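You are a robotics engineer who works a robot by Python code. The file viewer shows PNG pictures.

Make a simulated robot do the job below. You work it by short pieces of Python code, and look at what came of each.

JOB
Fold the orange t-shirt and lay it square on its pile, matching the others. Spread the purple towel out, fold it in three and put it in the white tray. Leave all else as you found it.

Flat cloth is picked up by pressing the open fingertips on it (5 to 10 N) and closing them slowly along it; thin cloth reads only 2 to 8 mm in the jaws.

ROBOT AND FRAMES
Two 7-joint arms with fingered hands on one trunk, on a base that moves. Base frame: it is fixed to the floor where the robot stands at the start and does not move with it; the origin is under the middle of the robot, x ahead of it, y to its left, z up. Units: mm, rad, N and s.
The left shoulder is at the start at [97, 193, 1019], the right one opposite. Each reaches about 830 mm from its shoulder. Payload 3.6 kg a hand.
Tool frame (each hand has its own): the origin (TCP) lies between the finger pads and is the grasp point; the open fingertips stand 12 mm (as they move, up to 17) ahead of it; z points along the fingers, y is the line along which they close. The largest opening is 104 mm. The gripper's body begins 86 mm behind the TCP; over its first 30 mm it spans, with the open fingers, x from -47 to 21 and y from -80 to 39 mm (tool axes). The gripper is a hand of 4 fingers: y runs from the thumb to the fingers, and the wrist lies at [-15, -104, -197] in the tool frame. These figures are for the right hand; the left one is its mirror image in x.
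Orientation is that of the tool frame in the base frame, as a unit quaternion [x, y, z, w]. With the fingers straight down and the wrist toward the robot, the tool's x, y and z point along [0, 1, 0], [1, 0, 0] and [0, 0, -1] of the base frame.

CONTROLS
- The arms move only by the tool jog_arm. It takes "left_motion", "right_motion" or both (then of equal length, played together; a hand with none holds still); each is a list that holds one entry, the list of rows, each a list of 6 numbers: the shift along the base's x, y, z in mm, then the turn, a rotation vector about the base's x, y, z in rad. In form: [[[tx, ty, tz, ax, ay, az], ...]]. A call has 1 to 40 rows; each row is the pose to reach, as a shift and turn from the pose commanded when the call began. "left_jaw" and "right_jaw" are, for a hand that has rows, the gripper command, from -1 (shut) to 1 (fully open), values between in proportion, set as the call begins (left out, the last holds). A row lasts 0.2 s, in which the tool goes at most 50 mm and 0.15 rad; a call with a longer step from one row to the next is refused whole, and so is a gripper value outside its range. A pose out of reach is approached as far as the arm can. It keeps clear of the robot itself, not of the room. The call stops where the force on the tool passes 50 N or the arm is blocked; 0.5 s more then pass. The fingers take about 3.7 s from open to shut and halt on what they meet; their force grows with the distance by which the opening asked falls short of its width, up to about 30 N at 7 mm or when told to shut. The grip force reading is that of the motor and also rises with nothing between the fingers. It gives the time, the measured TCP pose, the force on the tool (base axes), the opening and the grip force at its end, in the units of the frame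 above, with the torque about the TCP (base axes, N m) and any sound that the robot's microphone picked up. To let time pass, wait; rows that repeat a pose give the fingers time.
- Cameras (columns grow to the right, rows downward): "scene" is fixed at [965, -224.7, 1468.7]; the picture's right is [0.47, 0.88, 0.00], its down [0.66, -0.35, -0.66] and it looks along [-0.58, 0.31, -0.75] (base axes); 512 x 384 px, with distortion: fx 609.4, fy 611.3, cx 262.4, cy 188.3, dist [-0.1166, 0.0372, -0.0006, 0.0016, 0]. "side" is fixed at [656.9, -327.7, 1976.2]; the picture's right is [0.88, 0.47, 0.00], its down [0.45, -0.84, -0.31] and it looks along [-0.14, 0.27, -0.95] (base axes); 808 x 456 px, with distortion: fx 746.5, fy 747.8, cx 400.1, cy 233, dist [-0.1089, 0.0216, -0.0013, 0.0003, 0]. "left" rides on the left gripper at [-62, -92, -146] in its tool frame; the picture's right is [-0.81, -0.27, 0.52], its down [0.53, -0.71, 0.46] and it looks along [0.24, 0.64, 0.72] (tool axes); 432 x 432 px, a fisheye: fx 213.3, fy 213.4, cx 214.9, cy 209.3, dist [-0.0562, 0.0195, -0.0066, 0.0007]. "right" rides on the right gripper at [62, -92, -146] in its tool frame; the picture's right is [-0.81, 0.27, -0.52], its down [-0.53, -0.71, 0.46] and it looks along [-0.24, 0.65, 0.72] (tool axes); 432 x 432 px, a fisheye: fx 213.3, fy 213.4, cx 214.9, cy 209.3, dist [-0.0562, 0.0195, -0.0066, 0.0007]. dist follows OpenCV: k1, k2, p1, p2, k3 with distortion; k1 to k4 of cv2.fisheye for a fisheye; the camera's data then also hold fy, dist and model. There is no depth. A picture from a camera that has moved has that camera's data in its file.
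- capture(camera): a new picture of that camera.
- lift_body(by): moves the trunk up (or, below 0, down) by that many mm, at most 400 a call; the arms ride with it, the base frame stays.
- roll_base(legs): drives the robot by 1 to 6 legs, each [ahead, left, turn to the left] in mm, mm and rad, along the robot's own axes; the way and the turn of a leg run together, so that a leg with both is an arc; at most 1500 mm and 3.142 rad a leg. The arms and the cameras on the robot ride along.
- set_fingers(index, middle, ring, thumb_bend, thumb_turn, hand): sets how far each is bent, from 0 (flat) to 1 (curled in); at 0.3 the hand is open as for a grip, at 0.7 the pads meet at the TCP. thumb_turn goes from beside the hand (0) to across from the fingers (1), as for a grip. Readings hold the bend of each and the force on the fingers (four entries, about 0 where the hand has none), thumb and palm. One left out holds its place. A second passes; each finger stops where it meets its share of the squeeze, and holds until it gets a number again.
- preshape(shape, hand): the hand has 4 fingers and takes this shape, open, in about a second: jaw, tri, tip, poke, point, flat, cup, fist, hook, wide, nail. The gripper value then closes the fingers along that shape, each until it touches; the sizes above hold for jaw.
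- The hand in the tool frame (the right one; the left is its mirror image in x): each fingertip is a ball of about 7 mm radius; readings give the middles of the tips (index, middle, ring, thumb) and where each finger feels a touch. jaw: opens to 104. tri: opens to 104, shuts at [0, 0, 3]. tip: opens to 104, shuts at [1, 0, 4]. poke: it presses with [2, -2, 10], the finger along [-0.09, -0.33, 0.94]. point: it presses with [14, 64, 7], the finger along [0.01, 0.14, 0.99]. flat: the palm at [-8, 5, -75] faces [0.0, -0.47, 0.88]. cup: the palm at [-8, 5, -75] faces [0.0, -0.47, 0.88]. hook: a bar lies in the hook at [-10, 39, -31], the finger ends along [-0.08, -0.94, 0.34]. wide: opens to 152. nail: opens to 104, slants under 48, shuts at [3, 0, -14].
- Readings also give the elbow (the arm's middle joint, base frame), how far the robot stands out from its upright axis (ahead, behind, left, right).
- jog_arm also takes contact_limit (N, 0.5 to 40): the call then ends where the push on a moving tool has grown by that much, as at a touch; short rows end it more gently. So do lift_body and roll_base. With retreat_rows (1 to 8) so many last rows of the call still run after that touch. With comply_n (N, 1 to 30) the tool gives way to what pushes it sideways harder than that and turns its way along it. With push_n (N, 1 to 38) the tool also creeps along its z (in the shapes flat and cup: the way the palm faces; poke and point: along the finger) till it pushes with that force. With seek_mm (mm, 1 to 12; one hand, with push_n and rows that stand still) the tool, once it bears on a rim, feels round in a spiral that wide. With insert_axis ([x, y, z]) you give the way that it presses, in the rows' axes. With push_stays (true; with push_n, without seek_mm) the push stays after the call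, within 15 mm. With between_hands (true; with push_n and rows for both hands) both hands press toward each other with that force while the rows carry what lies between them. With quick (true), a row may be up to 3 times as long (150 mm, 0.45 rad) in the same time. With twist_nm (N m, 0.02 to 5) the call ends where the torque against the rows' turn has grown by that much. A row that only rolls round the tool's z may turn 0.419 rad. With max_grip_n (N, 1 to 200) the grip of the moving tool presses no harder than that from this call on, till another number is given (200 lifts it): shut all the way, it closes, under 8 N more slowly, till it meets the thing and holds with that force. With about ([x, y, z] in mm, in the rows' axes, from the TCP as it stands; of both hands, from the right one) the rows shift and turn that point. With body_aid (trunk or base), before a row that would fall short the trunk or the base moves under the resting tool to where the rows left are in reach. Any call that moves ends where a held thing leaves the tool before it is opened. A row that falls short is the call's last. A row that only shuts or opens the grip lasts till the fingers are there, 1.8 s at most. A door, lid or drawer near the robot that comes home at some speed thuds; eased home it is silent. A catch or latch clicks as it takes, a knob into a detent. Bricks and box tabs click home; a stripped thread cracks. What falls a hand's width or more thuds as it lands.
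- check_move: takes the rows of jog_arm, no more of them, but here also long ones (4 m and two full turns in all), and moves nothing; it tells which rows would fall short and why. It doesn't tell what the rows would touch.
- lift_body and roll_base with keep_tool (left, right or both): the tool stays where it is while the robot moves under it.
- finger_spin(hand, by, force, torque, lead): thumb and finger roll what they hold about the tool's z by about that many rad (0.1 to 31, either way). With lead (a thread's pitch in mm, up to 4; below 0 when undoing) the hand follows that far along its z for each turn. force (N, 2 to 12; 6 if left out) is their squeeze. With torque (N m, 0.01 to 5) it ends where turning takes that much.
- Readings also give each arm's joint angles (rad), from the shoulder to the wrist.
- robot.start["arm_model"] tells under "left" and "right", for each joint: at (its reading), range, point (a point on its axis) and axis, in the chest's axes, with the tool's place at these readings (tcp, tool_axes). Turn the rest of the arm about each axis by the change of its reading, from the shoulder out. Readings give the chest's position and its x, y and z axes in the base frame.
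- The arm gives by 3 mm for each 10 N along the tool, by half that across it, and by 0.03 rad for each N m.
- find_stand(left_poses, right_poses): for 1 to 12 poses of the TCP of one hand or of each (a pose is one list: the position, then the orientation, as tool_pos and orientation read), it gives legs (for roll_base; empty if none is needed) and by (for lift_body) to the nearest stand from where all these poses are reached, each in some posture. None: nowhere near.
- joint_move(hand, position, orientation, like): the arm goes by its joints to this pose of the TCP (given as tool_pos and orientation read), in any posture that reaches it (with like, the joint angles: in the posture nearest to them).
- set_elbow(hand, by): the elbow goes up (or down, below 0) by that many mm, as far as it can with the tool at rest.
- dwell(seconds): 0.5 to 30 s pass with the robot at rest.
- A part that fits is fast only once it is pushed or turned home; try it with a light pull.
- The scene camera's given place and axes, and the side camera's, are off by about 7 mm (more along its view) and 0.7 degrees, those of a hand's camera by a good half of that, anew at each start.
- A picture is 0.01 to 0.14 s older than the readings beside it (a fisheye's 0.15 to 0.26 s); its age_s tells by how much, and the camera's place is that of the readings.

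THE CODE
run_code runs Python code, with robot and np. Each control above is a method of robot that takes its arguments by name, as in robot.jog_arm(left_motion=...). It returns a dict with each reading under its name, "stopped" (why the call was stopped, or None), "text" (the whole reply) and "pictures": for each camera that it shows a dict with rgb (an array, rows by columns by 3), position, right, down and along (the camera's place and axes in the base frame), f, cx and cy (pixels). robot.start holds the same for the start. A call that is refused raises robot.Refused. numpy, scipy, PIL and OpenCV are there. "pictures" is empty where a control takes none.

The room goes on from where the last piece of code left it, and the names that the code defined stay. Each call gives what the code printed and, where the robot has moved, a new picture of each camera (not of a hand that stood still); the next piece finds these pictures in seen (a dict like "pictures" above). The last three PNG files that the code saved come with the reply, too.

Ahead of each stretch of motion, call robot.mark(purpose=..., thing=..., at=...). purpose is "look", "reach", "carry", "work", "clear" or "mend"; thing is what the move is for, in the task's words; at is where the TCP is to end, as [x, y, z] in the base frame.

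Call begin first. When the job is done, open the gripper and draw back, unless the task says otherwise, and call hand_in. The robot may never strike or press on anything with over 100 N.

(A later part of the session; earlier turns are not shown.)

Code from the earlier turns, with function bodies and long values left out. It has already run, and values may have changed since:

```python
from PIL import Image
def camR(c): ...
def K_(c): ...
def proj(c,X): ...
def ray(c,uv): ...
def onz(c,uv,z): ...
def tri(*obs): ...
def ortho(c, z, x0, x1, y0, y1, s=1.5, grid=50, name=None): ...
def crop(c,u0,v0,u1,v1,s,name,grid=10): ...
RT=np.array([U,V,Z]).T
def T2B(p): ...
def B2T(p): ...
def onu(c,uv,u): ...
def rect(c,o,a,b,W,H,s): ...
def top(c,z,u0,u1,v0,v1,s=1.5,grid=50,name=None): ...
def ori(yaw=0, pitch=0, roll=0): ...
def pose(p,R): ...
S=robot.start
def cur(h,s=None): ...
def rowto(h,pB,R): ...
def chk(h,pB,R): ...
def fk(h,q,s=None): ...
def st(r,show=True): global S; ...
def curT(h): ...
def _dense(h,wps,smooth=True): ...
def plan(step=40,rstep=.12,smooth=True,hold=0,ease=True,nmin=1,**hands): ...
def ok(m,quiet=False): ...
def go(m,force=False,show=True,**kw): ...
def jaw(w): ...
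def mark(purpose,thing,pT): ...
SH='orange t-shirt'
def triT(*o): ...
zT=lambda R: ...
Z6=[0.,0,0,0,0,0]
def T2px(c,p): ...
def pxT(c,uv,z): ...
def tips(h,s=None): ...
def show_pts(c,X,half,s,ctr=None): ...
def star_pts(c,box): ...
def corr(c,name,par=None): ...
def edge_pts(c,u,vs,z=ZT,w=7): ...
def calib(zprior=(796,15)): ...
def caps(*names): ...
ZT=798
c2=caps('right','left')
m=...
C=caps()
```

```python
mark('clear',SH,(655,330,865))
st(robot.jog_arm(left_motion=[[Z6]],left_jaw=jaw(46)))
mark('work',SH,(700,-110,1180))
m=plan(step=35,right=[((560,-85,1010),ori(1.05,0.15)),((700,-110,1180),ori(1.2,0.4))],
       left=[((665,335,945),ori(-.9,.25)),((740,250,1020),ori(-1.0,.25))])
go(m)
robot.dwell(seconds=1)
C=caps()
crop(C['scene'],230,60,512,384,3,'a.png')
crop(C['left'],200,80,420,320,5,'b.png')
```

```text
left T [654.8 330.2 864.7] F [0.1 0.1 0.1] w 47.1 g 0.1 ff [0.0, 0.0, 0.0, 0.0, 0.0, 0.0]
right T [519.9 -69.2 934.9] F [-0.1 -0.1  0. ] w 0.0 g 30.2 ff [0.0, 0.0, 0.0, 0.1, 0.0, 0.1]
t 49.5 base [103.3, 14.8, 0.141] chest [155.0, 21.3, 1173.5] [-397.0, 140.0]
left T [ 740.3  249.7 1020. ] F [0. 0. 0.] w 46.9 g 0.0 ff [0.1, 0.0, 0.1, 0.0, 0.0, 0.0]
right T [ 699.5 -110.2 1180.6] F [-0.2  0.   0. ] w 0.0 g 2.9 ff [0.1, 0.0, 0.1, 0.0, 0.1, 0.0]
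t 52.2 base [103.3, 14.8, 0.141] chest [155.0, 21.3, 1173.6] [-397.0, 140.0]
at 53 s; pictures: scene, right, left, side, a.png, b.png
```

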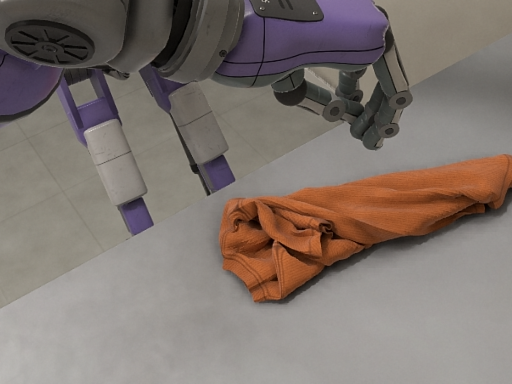

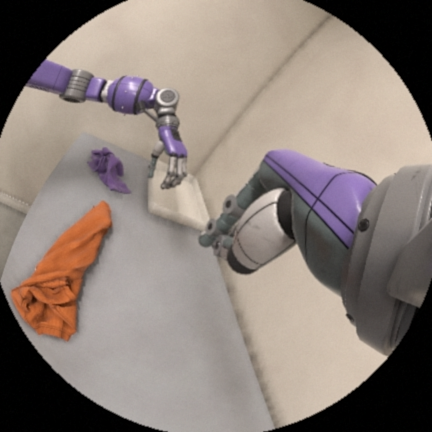

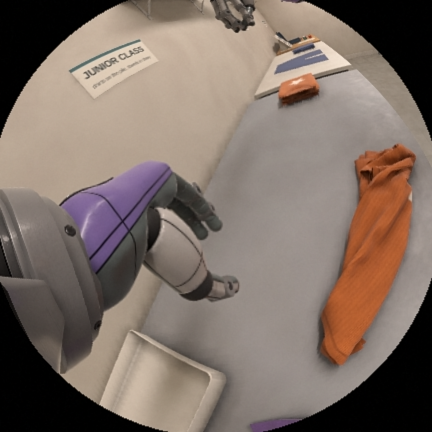

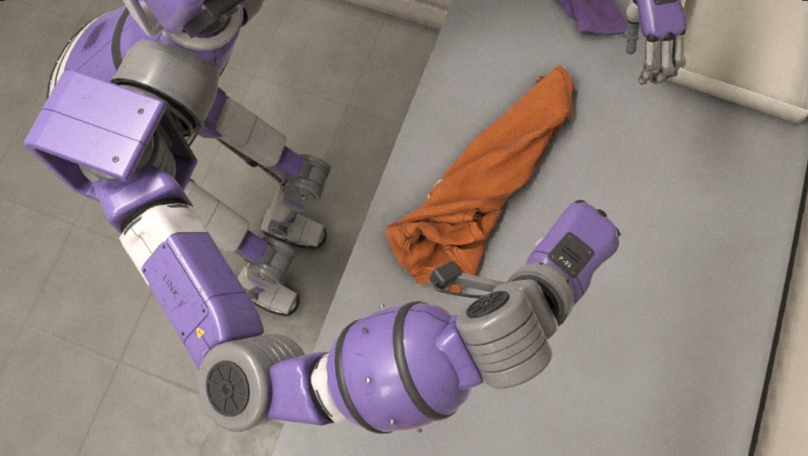

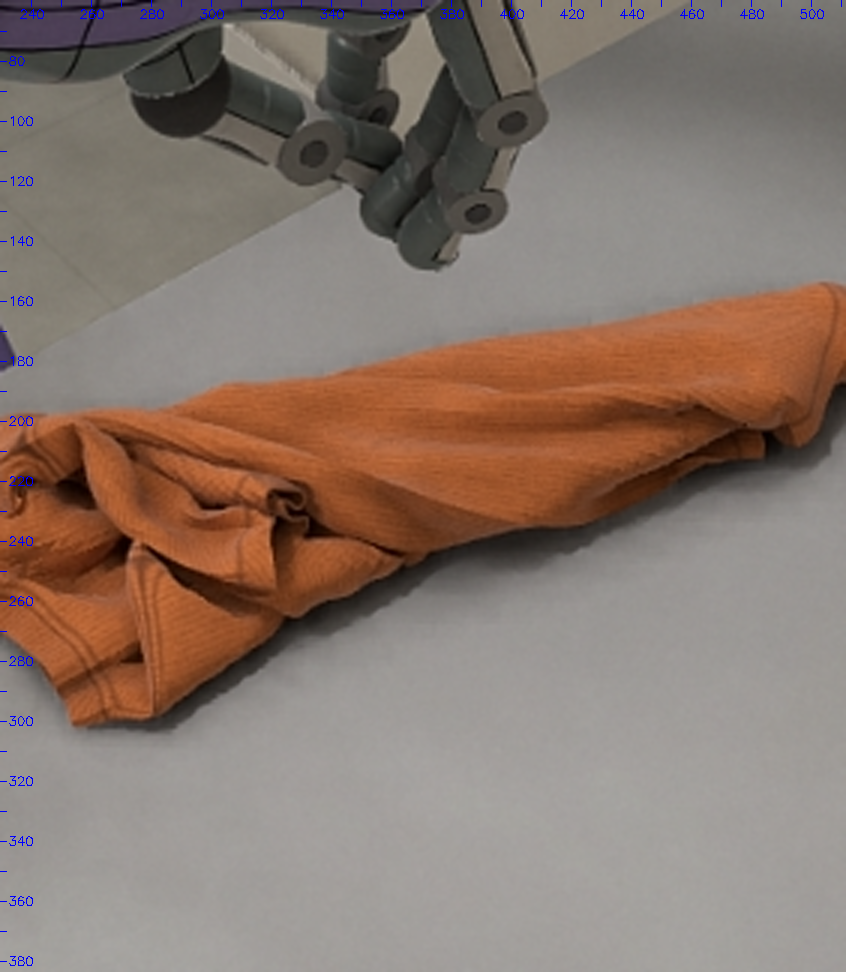

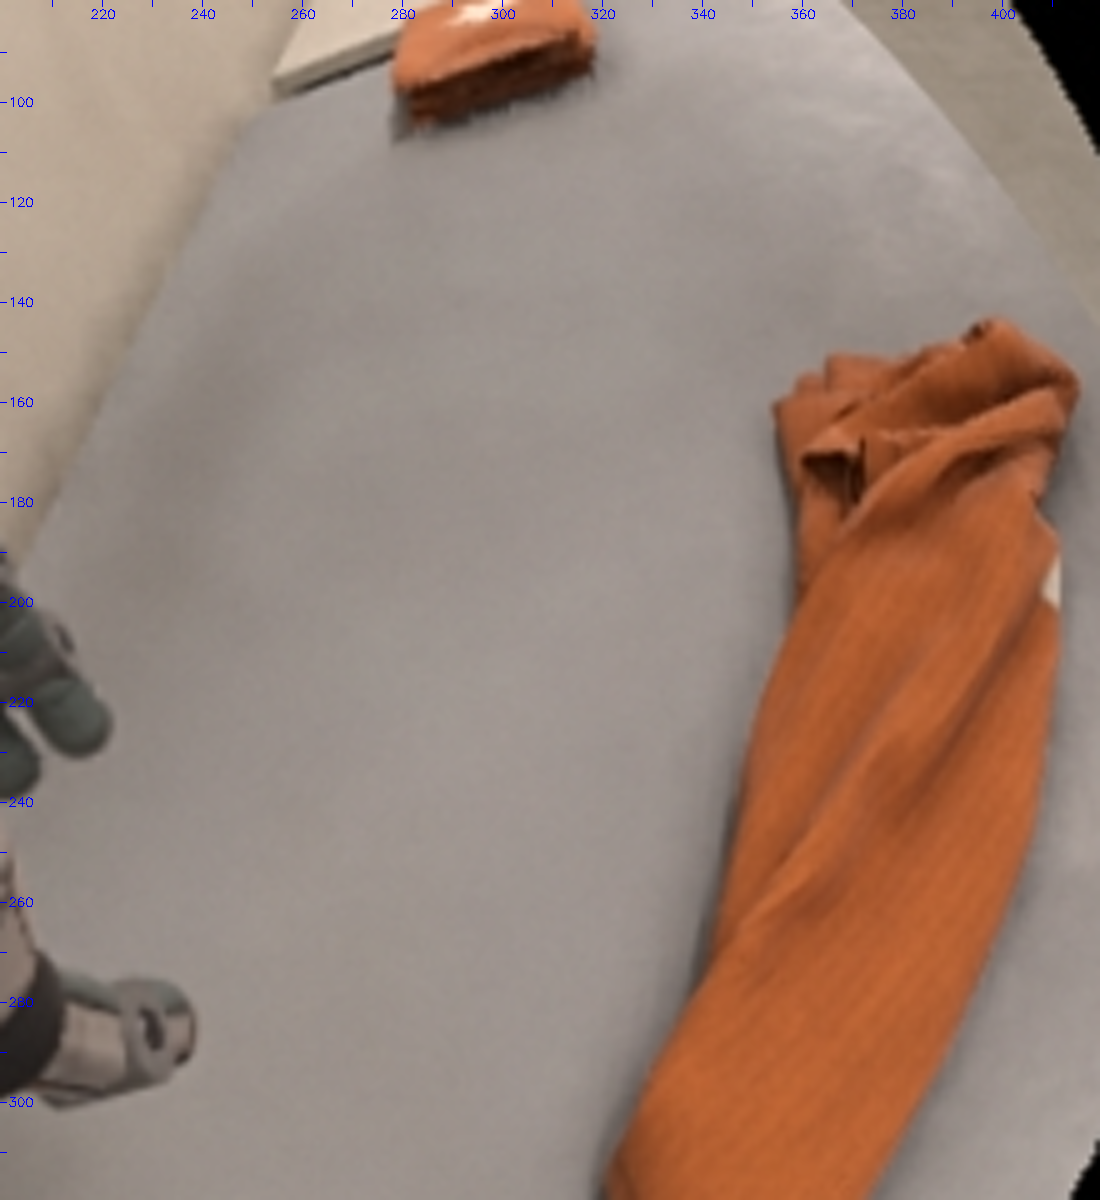

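```python
print(S['right_fingertips'],S['right_bend'])
crop(C['scene'],205,170,385,315,8,'a.png')
top(C['side'],ZT+15,420,680,-170,130,4.5,50,'b.png')
top(C['right'],ZT+15,420,680,-170,130,4.5,50,'c.png')
```

```text
[[9.5, 0.3, 3.8], [-12.6, 0.2, 3.2], [-27.4, 2.4, 1.0], [-1.0, 2.0, -2.9]] [0.7, 0.72, 0.71, 0.76, 1.0]
at 53 s; pictures: a.png, b.png, c.png
```

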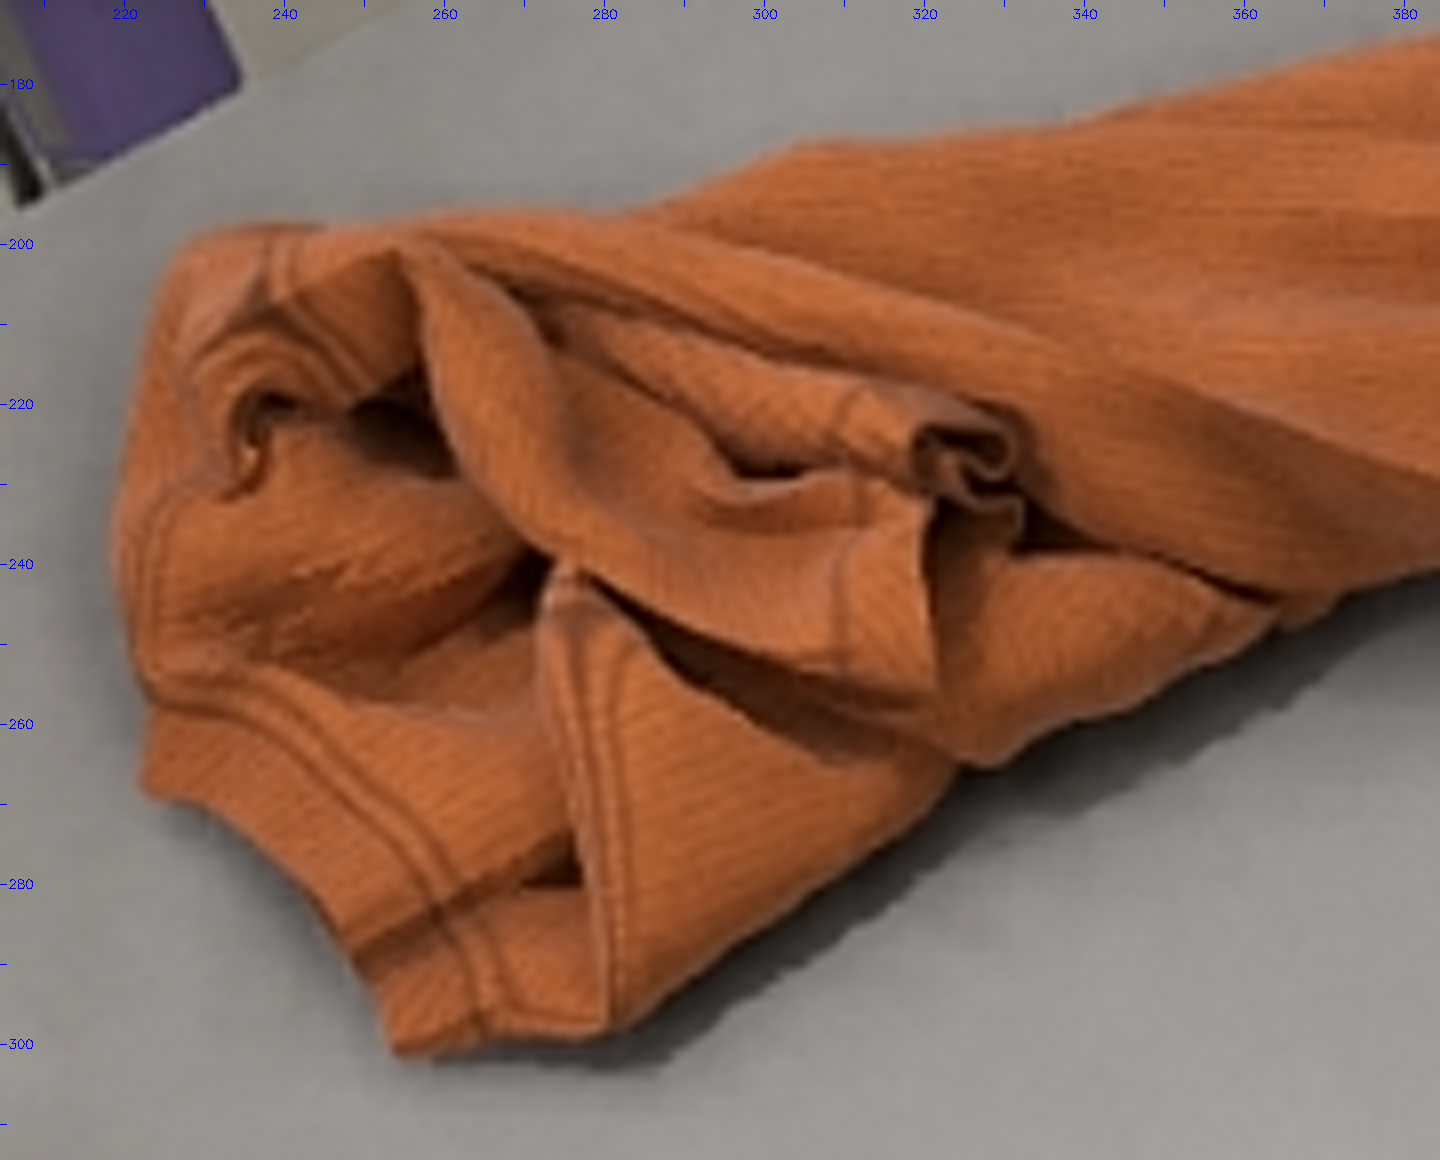

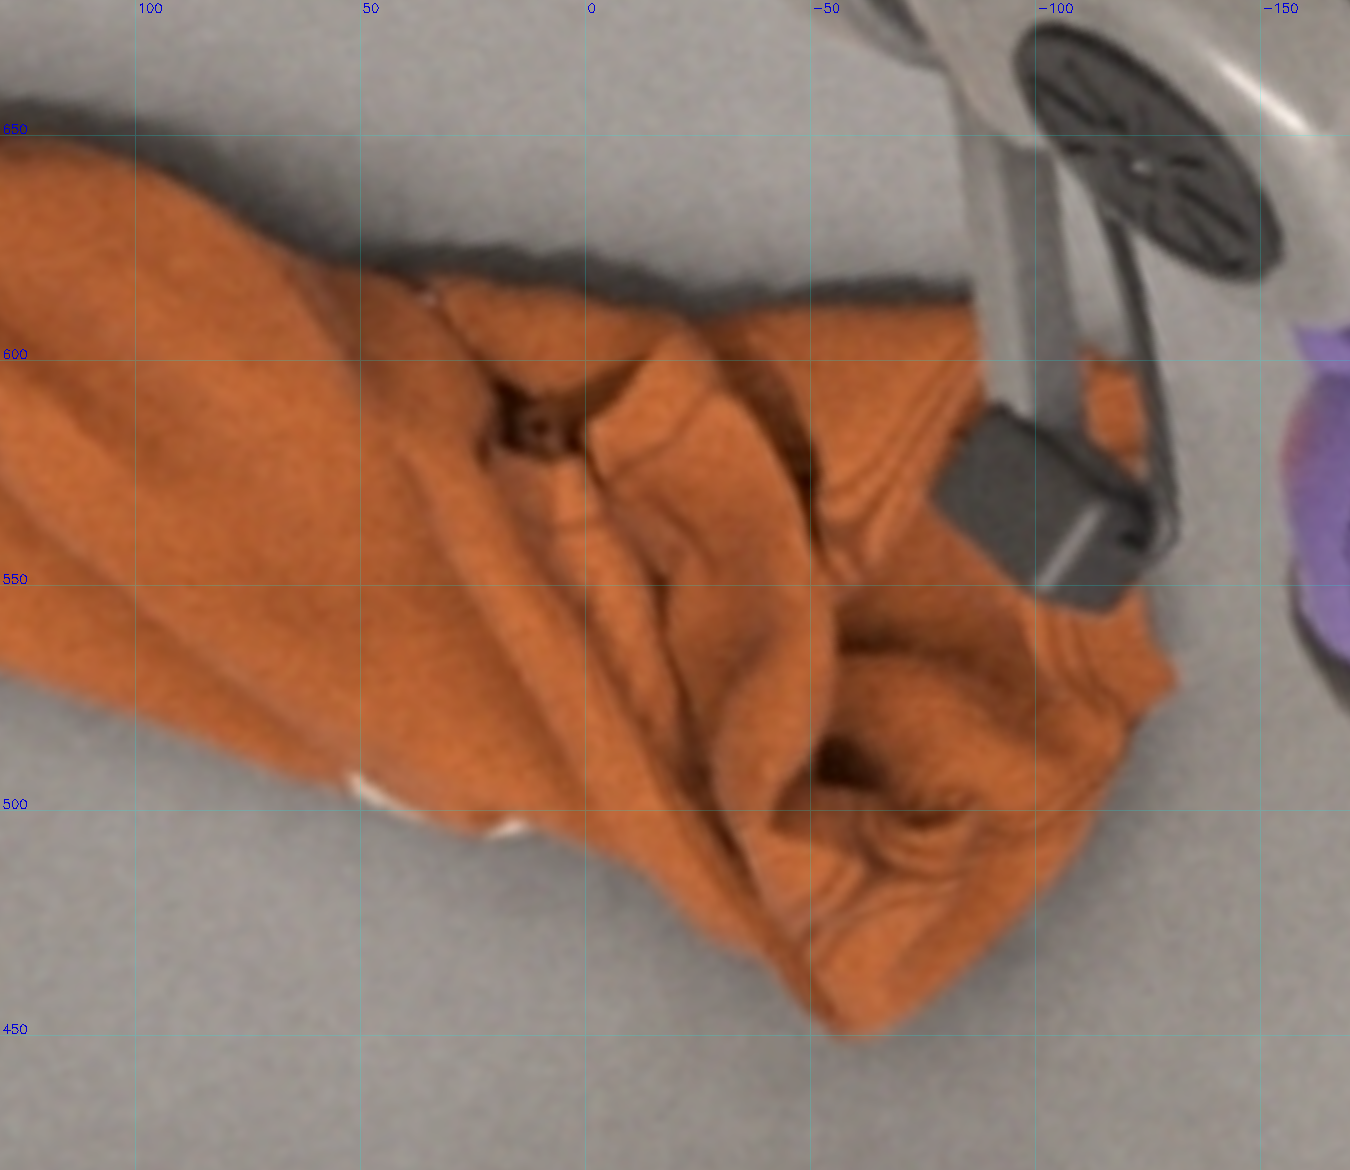

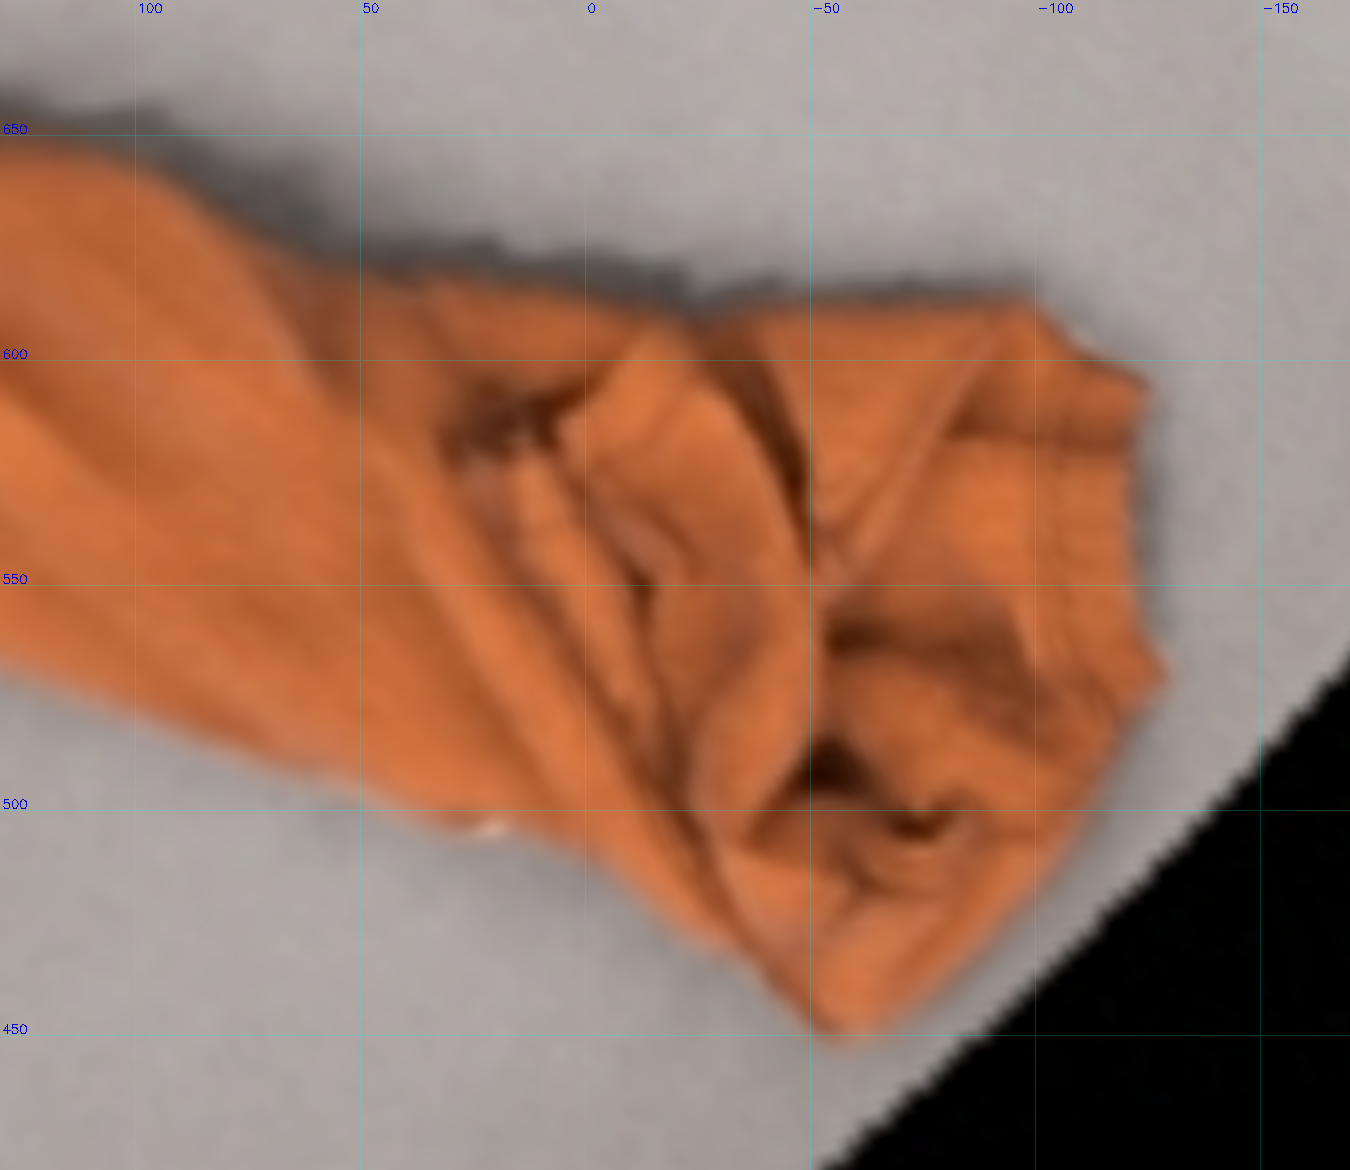

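```python
zz=ZT+15
def ft(nm,sc,sd=None,rt=None,lf=None,Cx=None,z=None):
    Cx=Cx or C; z=z or zz; o=[]
    if sc is not None: o.append((Cx['scene'],sc))
    for k,t in (('side',sd),('right',rt),('left',lf)):
        if t is not None: o.append((Cx[k],T2px(Cx[k],(t[0],t[1],z))))
    r=triT(*o); print(nm,r); return r[0]
ft('A junction',(238,210),(484,-62),(483,-58))
ft('A crest curl',(236,226),(499,-78),(497,-73))
ft('A neck',(222,268),(528,-132),(529,-129))
ft('A sleeve root',(255,201),(482,-38),(483,-33))
ft('B tip',(275,243),(556,-58),(555,-53))
ft('B fold',(281,299),None,(612,-97))
ft('A cuff',(321,256),(605,-20),(605,-15))
for yaw in (.35,.7,1.0): ok(plan(right=[((490,-80,900),ori(yaw)),((484,-70,815),ori(yaw))]))
```

```text
A junction (array([488.2, -70.9, 842.6]), [2.5, 1.1, 3.1])
A crest curl (array([500.4, -82.5, 830.7]), [3.3, 0.6, 3.8])
A neck (array([ 527.2, -128. ,  800.7]), [0.5, 1.0, 1.4])
A sleeve root (array([486.8, -44.9, 839.5]), [0.6, 2.7, 2.6])
B tip (array([557. , -63.7, 836.9]), [0.5, 1.5, 2.0])
B fold (array([612.2, -95.3, 803.7]), [0.8, 0.8])
A cuff (array([604.7, -25. , 830.3]), [1.3, 0.9, 2.2])
CHECK: 13 rows ['right hand would fall short: row 9, 10 (row 9: joint 4 at its end (1 is at the shoulder); short by 13.0 mm and 0.035 rad; another posture of the arm reaches the last pose; with body_aid the robot looks for a place from which the rows are in reach)']
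CHECK: 13 rows ['every row is in reach']
CHECK: 13 rows ['every row is in reach']
at 53 s; pictures: scene, side
```

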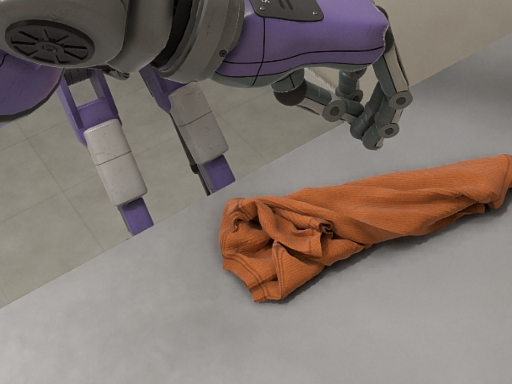

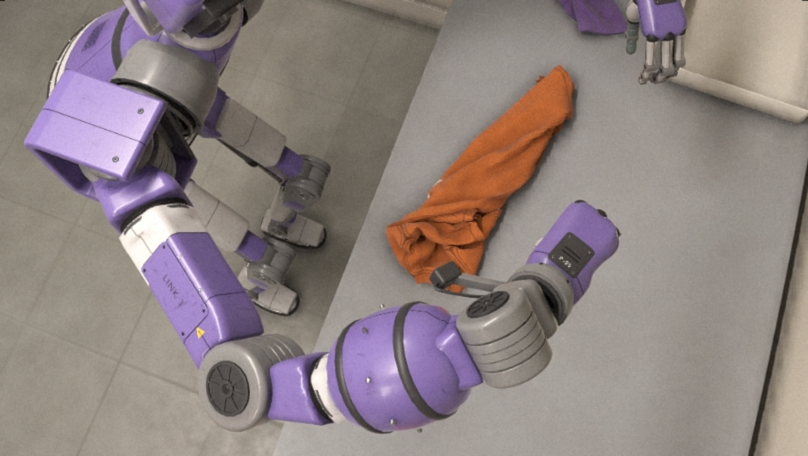

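```python
Rg=ori(.62,0.05); g=np.array([485,-72,824.])
mark('mend',SH,g)
go(plan(step=38,right=[((560,-95,1000),ori(.85,.2)),((487,-74,880),Rg),(g,Rg)]),right_jaw=jaw(52))
c=caps('right')
r=st(robot.jog_arm(right_motion=[[Z6]*2],right_jaw=-1,max_grip_n=14))
c2=caps('right','scene')
Image.fromarray(np.hstack([crop(c['right'],120,170,280,330,5,None),crop(c2['right'],120,170,280,330,5,None)])).save('a.png')
crop(c2['scene'],180,140,340,300,6,'b.png')
print(r['right_fingertips'],r['right_bend'])
```

```text
left T [ 740.1  250.3 1020. ] F [0.  0.2 0. ] w 46.9 g 0.0 ff [0.1, 0.0, 0.0, 0.1, 0.1, 0.0]
right T [484.9 -72.2 823.5] F [-0.1 -0.2  0. ] w 51.9 g 0.0 ff [0.1, 0.1, 0.1, 0.0, 0.0, 0.0]
t 56.2 base [103.3, 14.8, 0.141] chest [154.9, 21.4, 1173.4] [-397.0, 140.0]
left T [ 740.2  250.3 1020.1] F [ 0.1 -0.   0. ] w 46.9 g 0.0 ff [0.1, 0.0, 0.0, 0.0, 0.0, 0.0]
right T [484.9 -72.1 823.5] F [-0.  -0.2 -0.1] w 0.0 g 14.6 ff [0.0, 0.0, 0.0, 0.1, 0.0, 0.1]
t 59.2 base [103.3, 14.8, 0.141] chest [155.0, 21.3, 1173.4] [-397.0, 140.0]
[[6.6, 4.2, 5.7], [-10.0, 4.2, 4.8], [-28.8, 0.3, -0.7], [0.5, -11.1, 3.3]] [0.69, 0.7, 0.72, 0.7, 1.0]
at 59 s; pictures: scene, right, side, a.png, b.png
```

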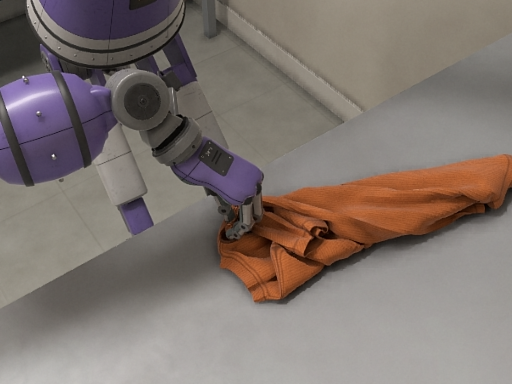

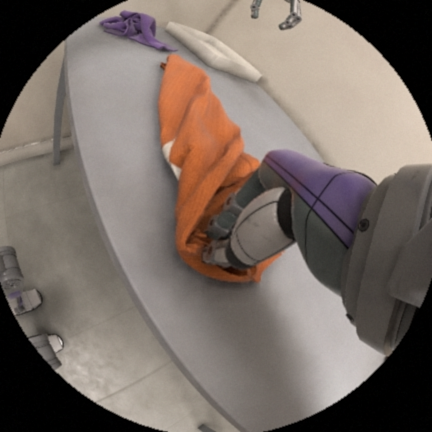

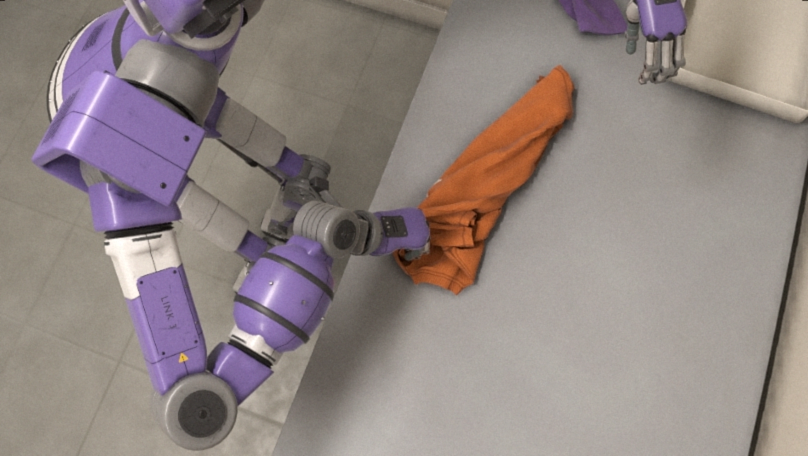

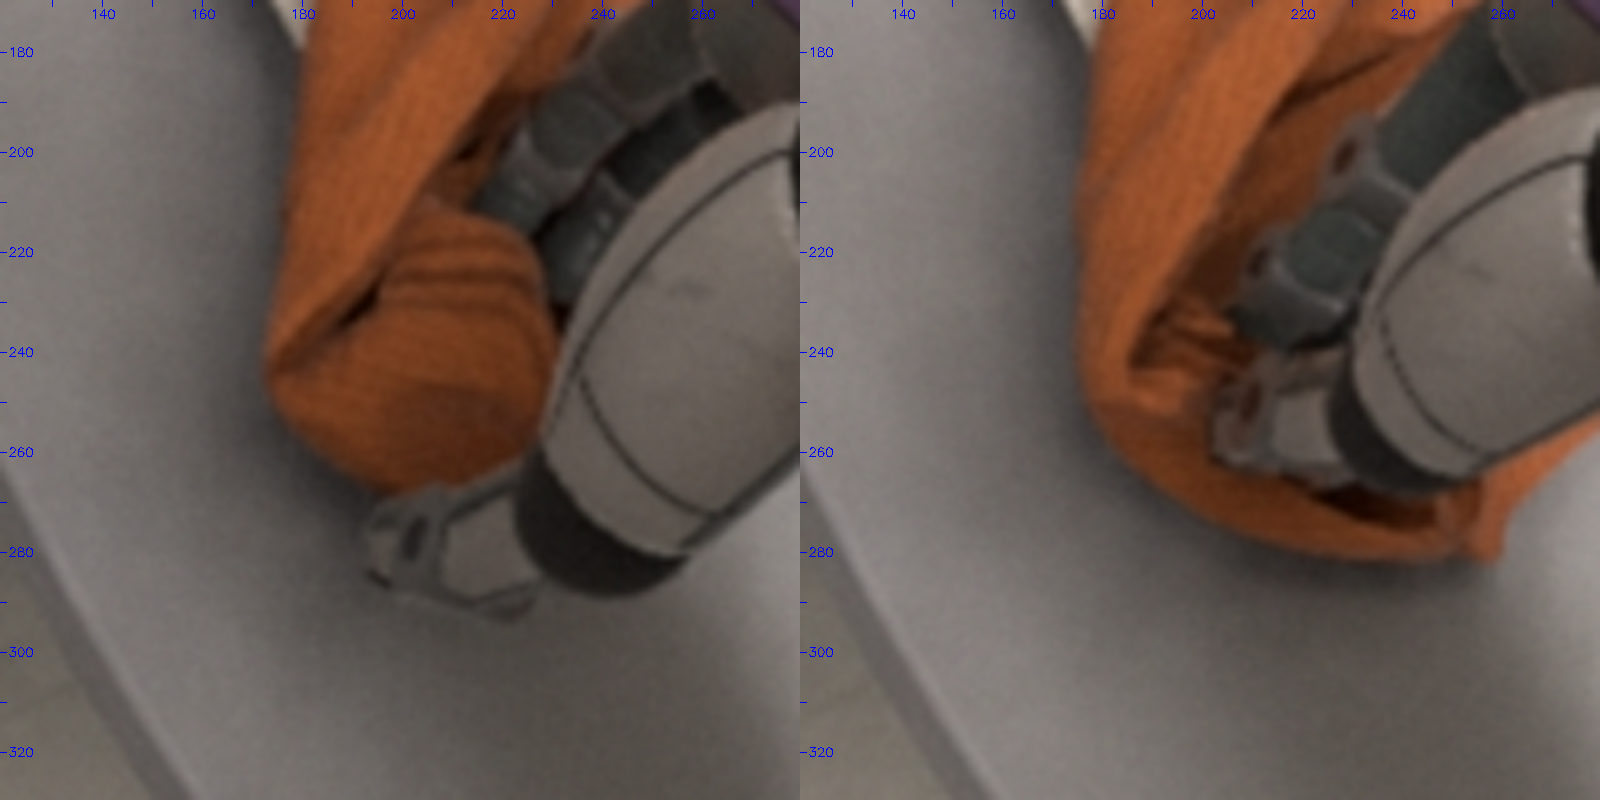

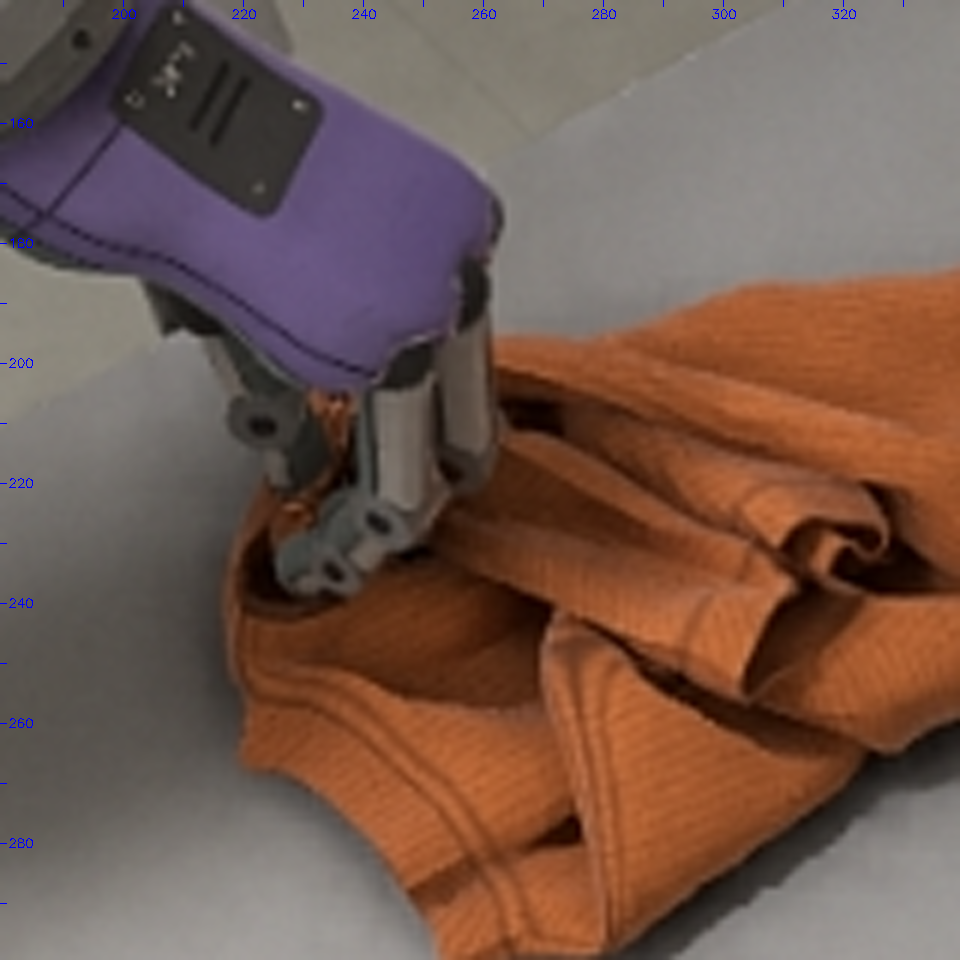

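```python
mark('work',SH,(690,-120,1180))
go(plan(step=32,right=[((500,-80,930),ori(.85,.1)),((590,-105,1080),ori(1.15,.25)),((690,-120,1180),ori(1.3,.35))]))
print(S['right_fingertips'])
```

```text
left T [ 740.1  250.2 1019.8] F [ 0.1 -0.   0. ] w 46.9 g 0.0 ff [0.0, 0.0, 0.1, 0.0, 0.0, 0.0]
right T [ 689.9 -120.1 1179.9] F [-0.3 -0.4 -0.6] w 0.0 g 13.9 ff [0.1, 0.0, 0.0, 0.0, 0.0, 0.0]
t 63.1 base [103.3, 14.8, 0.141] chest [155.0, 21.3, 1172.7] [-397.0, 140.0]
[[6.6, 4.2, 5.7], [-10.0, 4.2, 4.8], [-28.8, 0.3, -0.7], [0.5, -11.1, 3.3]]
at 63 s; pictures: scene, right, side
```

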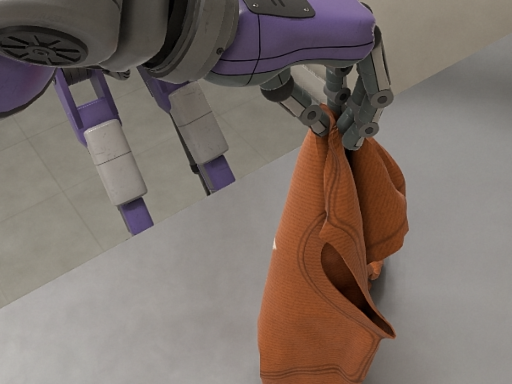

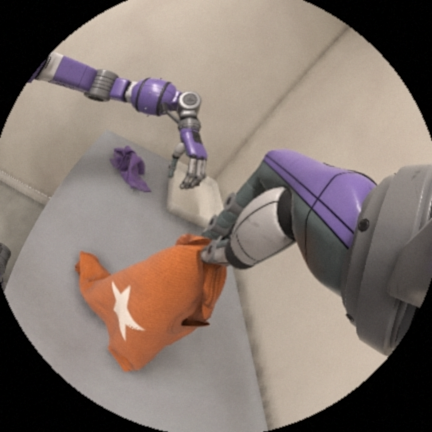

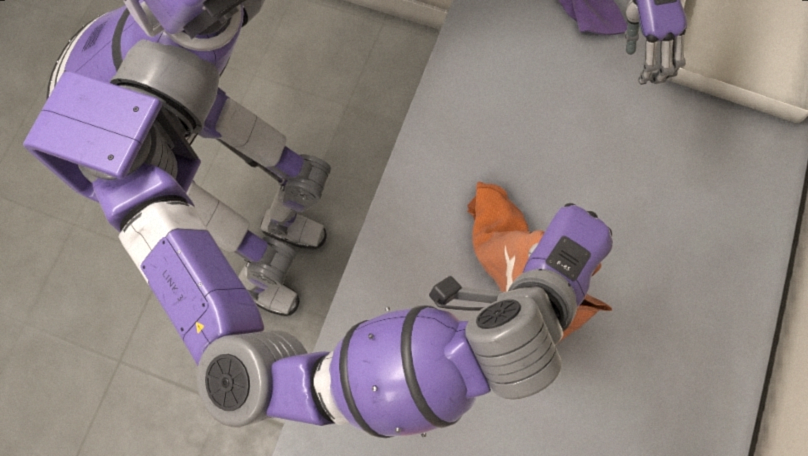

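```python
C=caps()
crop(C['scene'],230,200,430,384,6,'a.png')
crop(C['left'],220,20,400,260,5,'b.png')
crop(C['right'],60,220,250,390,6,'c.png')
```

```text
at 66 s; pictures: a.png, b.png, c.png
```

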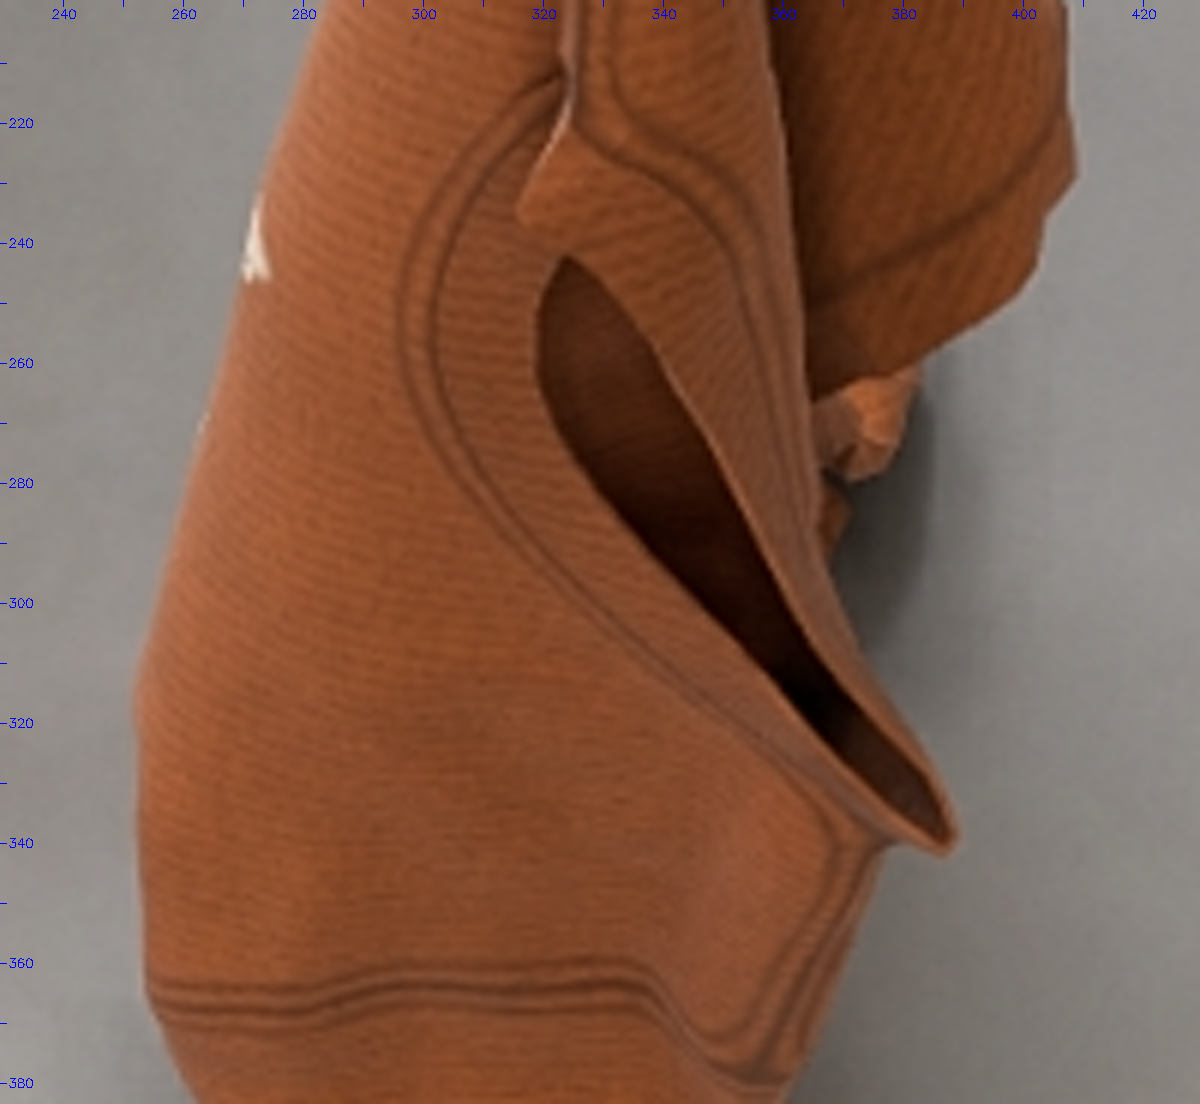

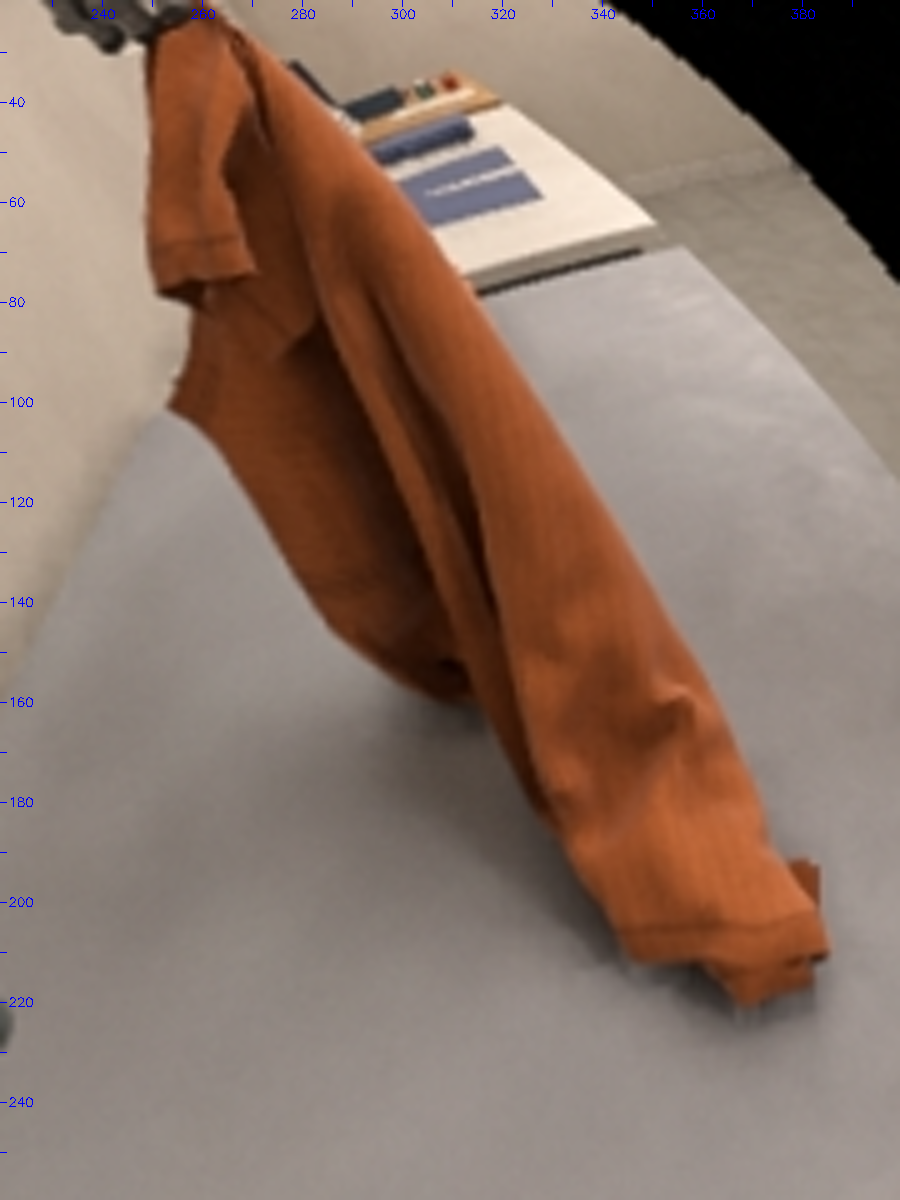

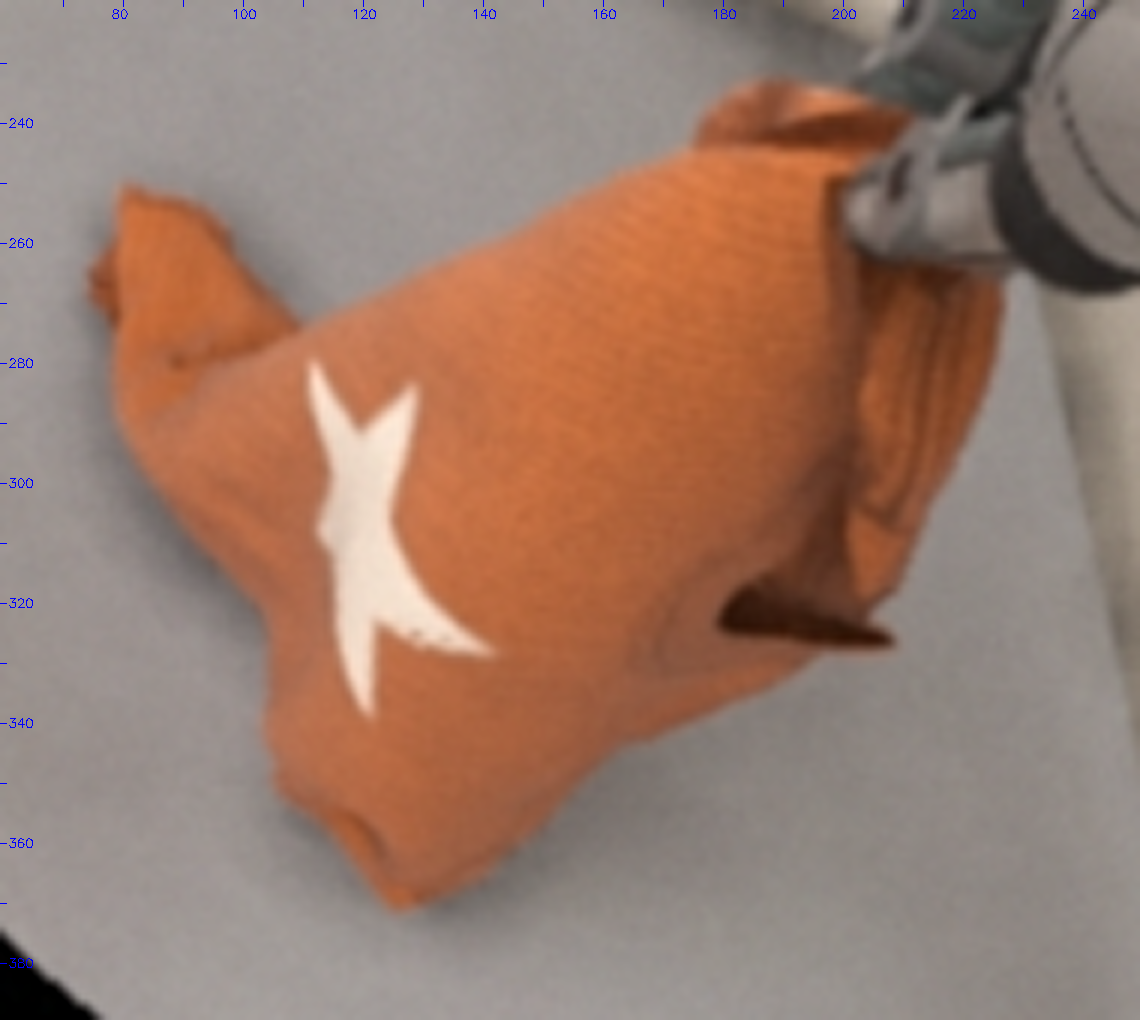

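```python
print('neck B',triT((C['scene'],(388,341)),(C['left'],(253,101)),(C['right'],(208,327))))
for z in (880,900,920,940):
    p=onz(C['scene'],(360,380),z); print(z,B2T(p).round(),proj(C['left'],p).round(),proj(C['right'],p).round())
for z in (860,880,900,920):
    p=onz(C['scene'],(254,366),z); print('arm',z,B2T(p).round(),proj(C['left'],p).round(),proj(C['right'],p).round())
def oriz(zdir,ydir):
    z=np.array(zdir,float); z/=np.linalg.norm(z); y=np.array(ydir,float); y-=z*(y@z); y/=np.linalg.norm(y)
    return RT@np.array([np.cross(y,z),y,z]).T
for a in (-1.9,-2.1,-2.3):
  for dn in (.3,.6):
    Rg=oriz([np.cos(a)*np.cos(dn),np.sin(a)*np.cos(dn),-np.sin(dn)],[-np.sin(a),np.cos(a),0])
    g=np.array([725,-115,915.]); print(a,dn,end=' '); ok(plan(left=[(g-90*zT(Rg),Rg),(g,Rg)]))
```

```text
neck B (array([ 795.3, -131.7, 1014.1]), [0.4, 0.5, 0.6])
880 [ 773. -120.  880.] [286. 146.] [161. 337.]
900 [ 778. -128.  900.] [281. 138.] [168. 339.]
920 [ 783. -136.  920.] [276. 131.] [175. 341.]
940 [ 788. -144.  940.] [271. 123.] [183. 343.]
arm 860 [ 687. -192.  860.] [319. 130.] [118. 365.]
arm 880 [ 695. -198.  880.] [314. 123.] [124. 367.]
arm 900 [ 703. -203.  900.] [308. 117.] [131. 370.]
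arm 920 [ 710. -208.  920.] [303. 111.] [139. 373.]
-1.9 0.3 CHECK: 15 rows ['every row is in reach']
-1.9 0.6 CHECK: 13 rows ['every row is in reach']
-2.1 0.3 CHECK: 15 rows ['left hand would fall short: row 6, 7, 8, 9, 10, 11, 12, 13, 14 (row 6: the arm is stretched; short by 9.0 mm and 0.035 rad; another posture of the arm reaches the last pose; with body_aid the robot looks for a place from which the rows are in reach)']
-2.1 0.6 CHECK: 12 rows ['every row is in reach']
-2.3 0.3 CHECK: 14 rows ['left hand would fall short: row 4, 5, 6, 7, 8, 9, 10, 11, 12, 13, 14 (row 4: the arm is stretched; short by 11.0 mm and 0.052 rad; the last pose is in reach with the trunk moved by -100.0 mm; with body_aid the robot looks for a place from which the rows are in reach)']
-2.3 0.6 CHECK: 12 rows ['left hand would fall short: row 6, 7, 8, 9, 10, 11, 12 (row 6: the arm is stretched; short by 36.0 mm and 0.122 rad; the last pose is in reach with the trunk moved by -50.0 mm; with body_aid the robot looks for a place from which the rows are in reach)']
at 69 s; pictures: scene, side
```

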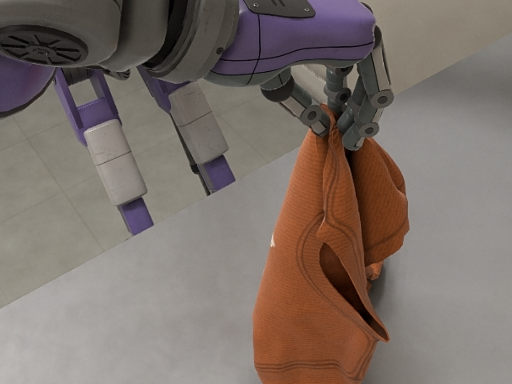

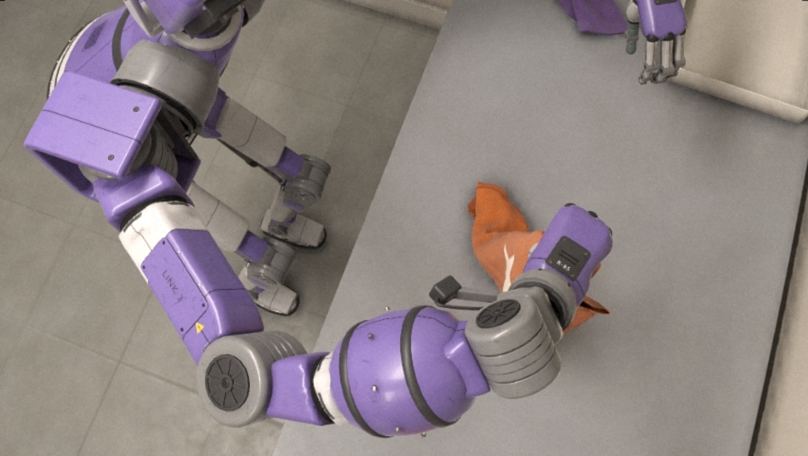

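```python
def side_ori(a,dn): return oriz([np.cos(a)*np.cos(dn),np.sin(a)*np.cos(dn),-np.sin(dn)],[-np.sin(a),np.cos(a),0])
RgB=side_ori(-1.95,.45)
m=plan(step=22,rstep=.08,right=[((580,-80,1215),ori(1.65,.35))],left=[((715,100,985),RgB)])
mark('reach',SH,(715,100,985))
go(m,left_jaw=jaw(70))
robot.dwell(seconds=1.5)
C=caps()
crop(C['scene'],200,60,512,384,3,'a.png')
crop(C['left'],150,60,400,330,4,'b.png')
```

```text
left T [715.2  99.8 985.7] F [ 0.7 -0.1  0.3] w 68.5 g 0.0 ff [0.1, 0.0, 0.1, 0.0, 0.1, 0.0]
right T [ 580.4  -79.9 1215. ] F [-0.3 -0.4 -0.7] w 0.0 g 14.0 ff [0.1, 0.1, 0.0, 0.0, 0.1, 0.0]
t 72.9 base [103.3, 14.8, 0.141] chest [154.9, 21.4, 1173.4] [-397.0, 140.0]
at 74 s; pictures: scene, right, left, side, a.png, b.png
```

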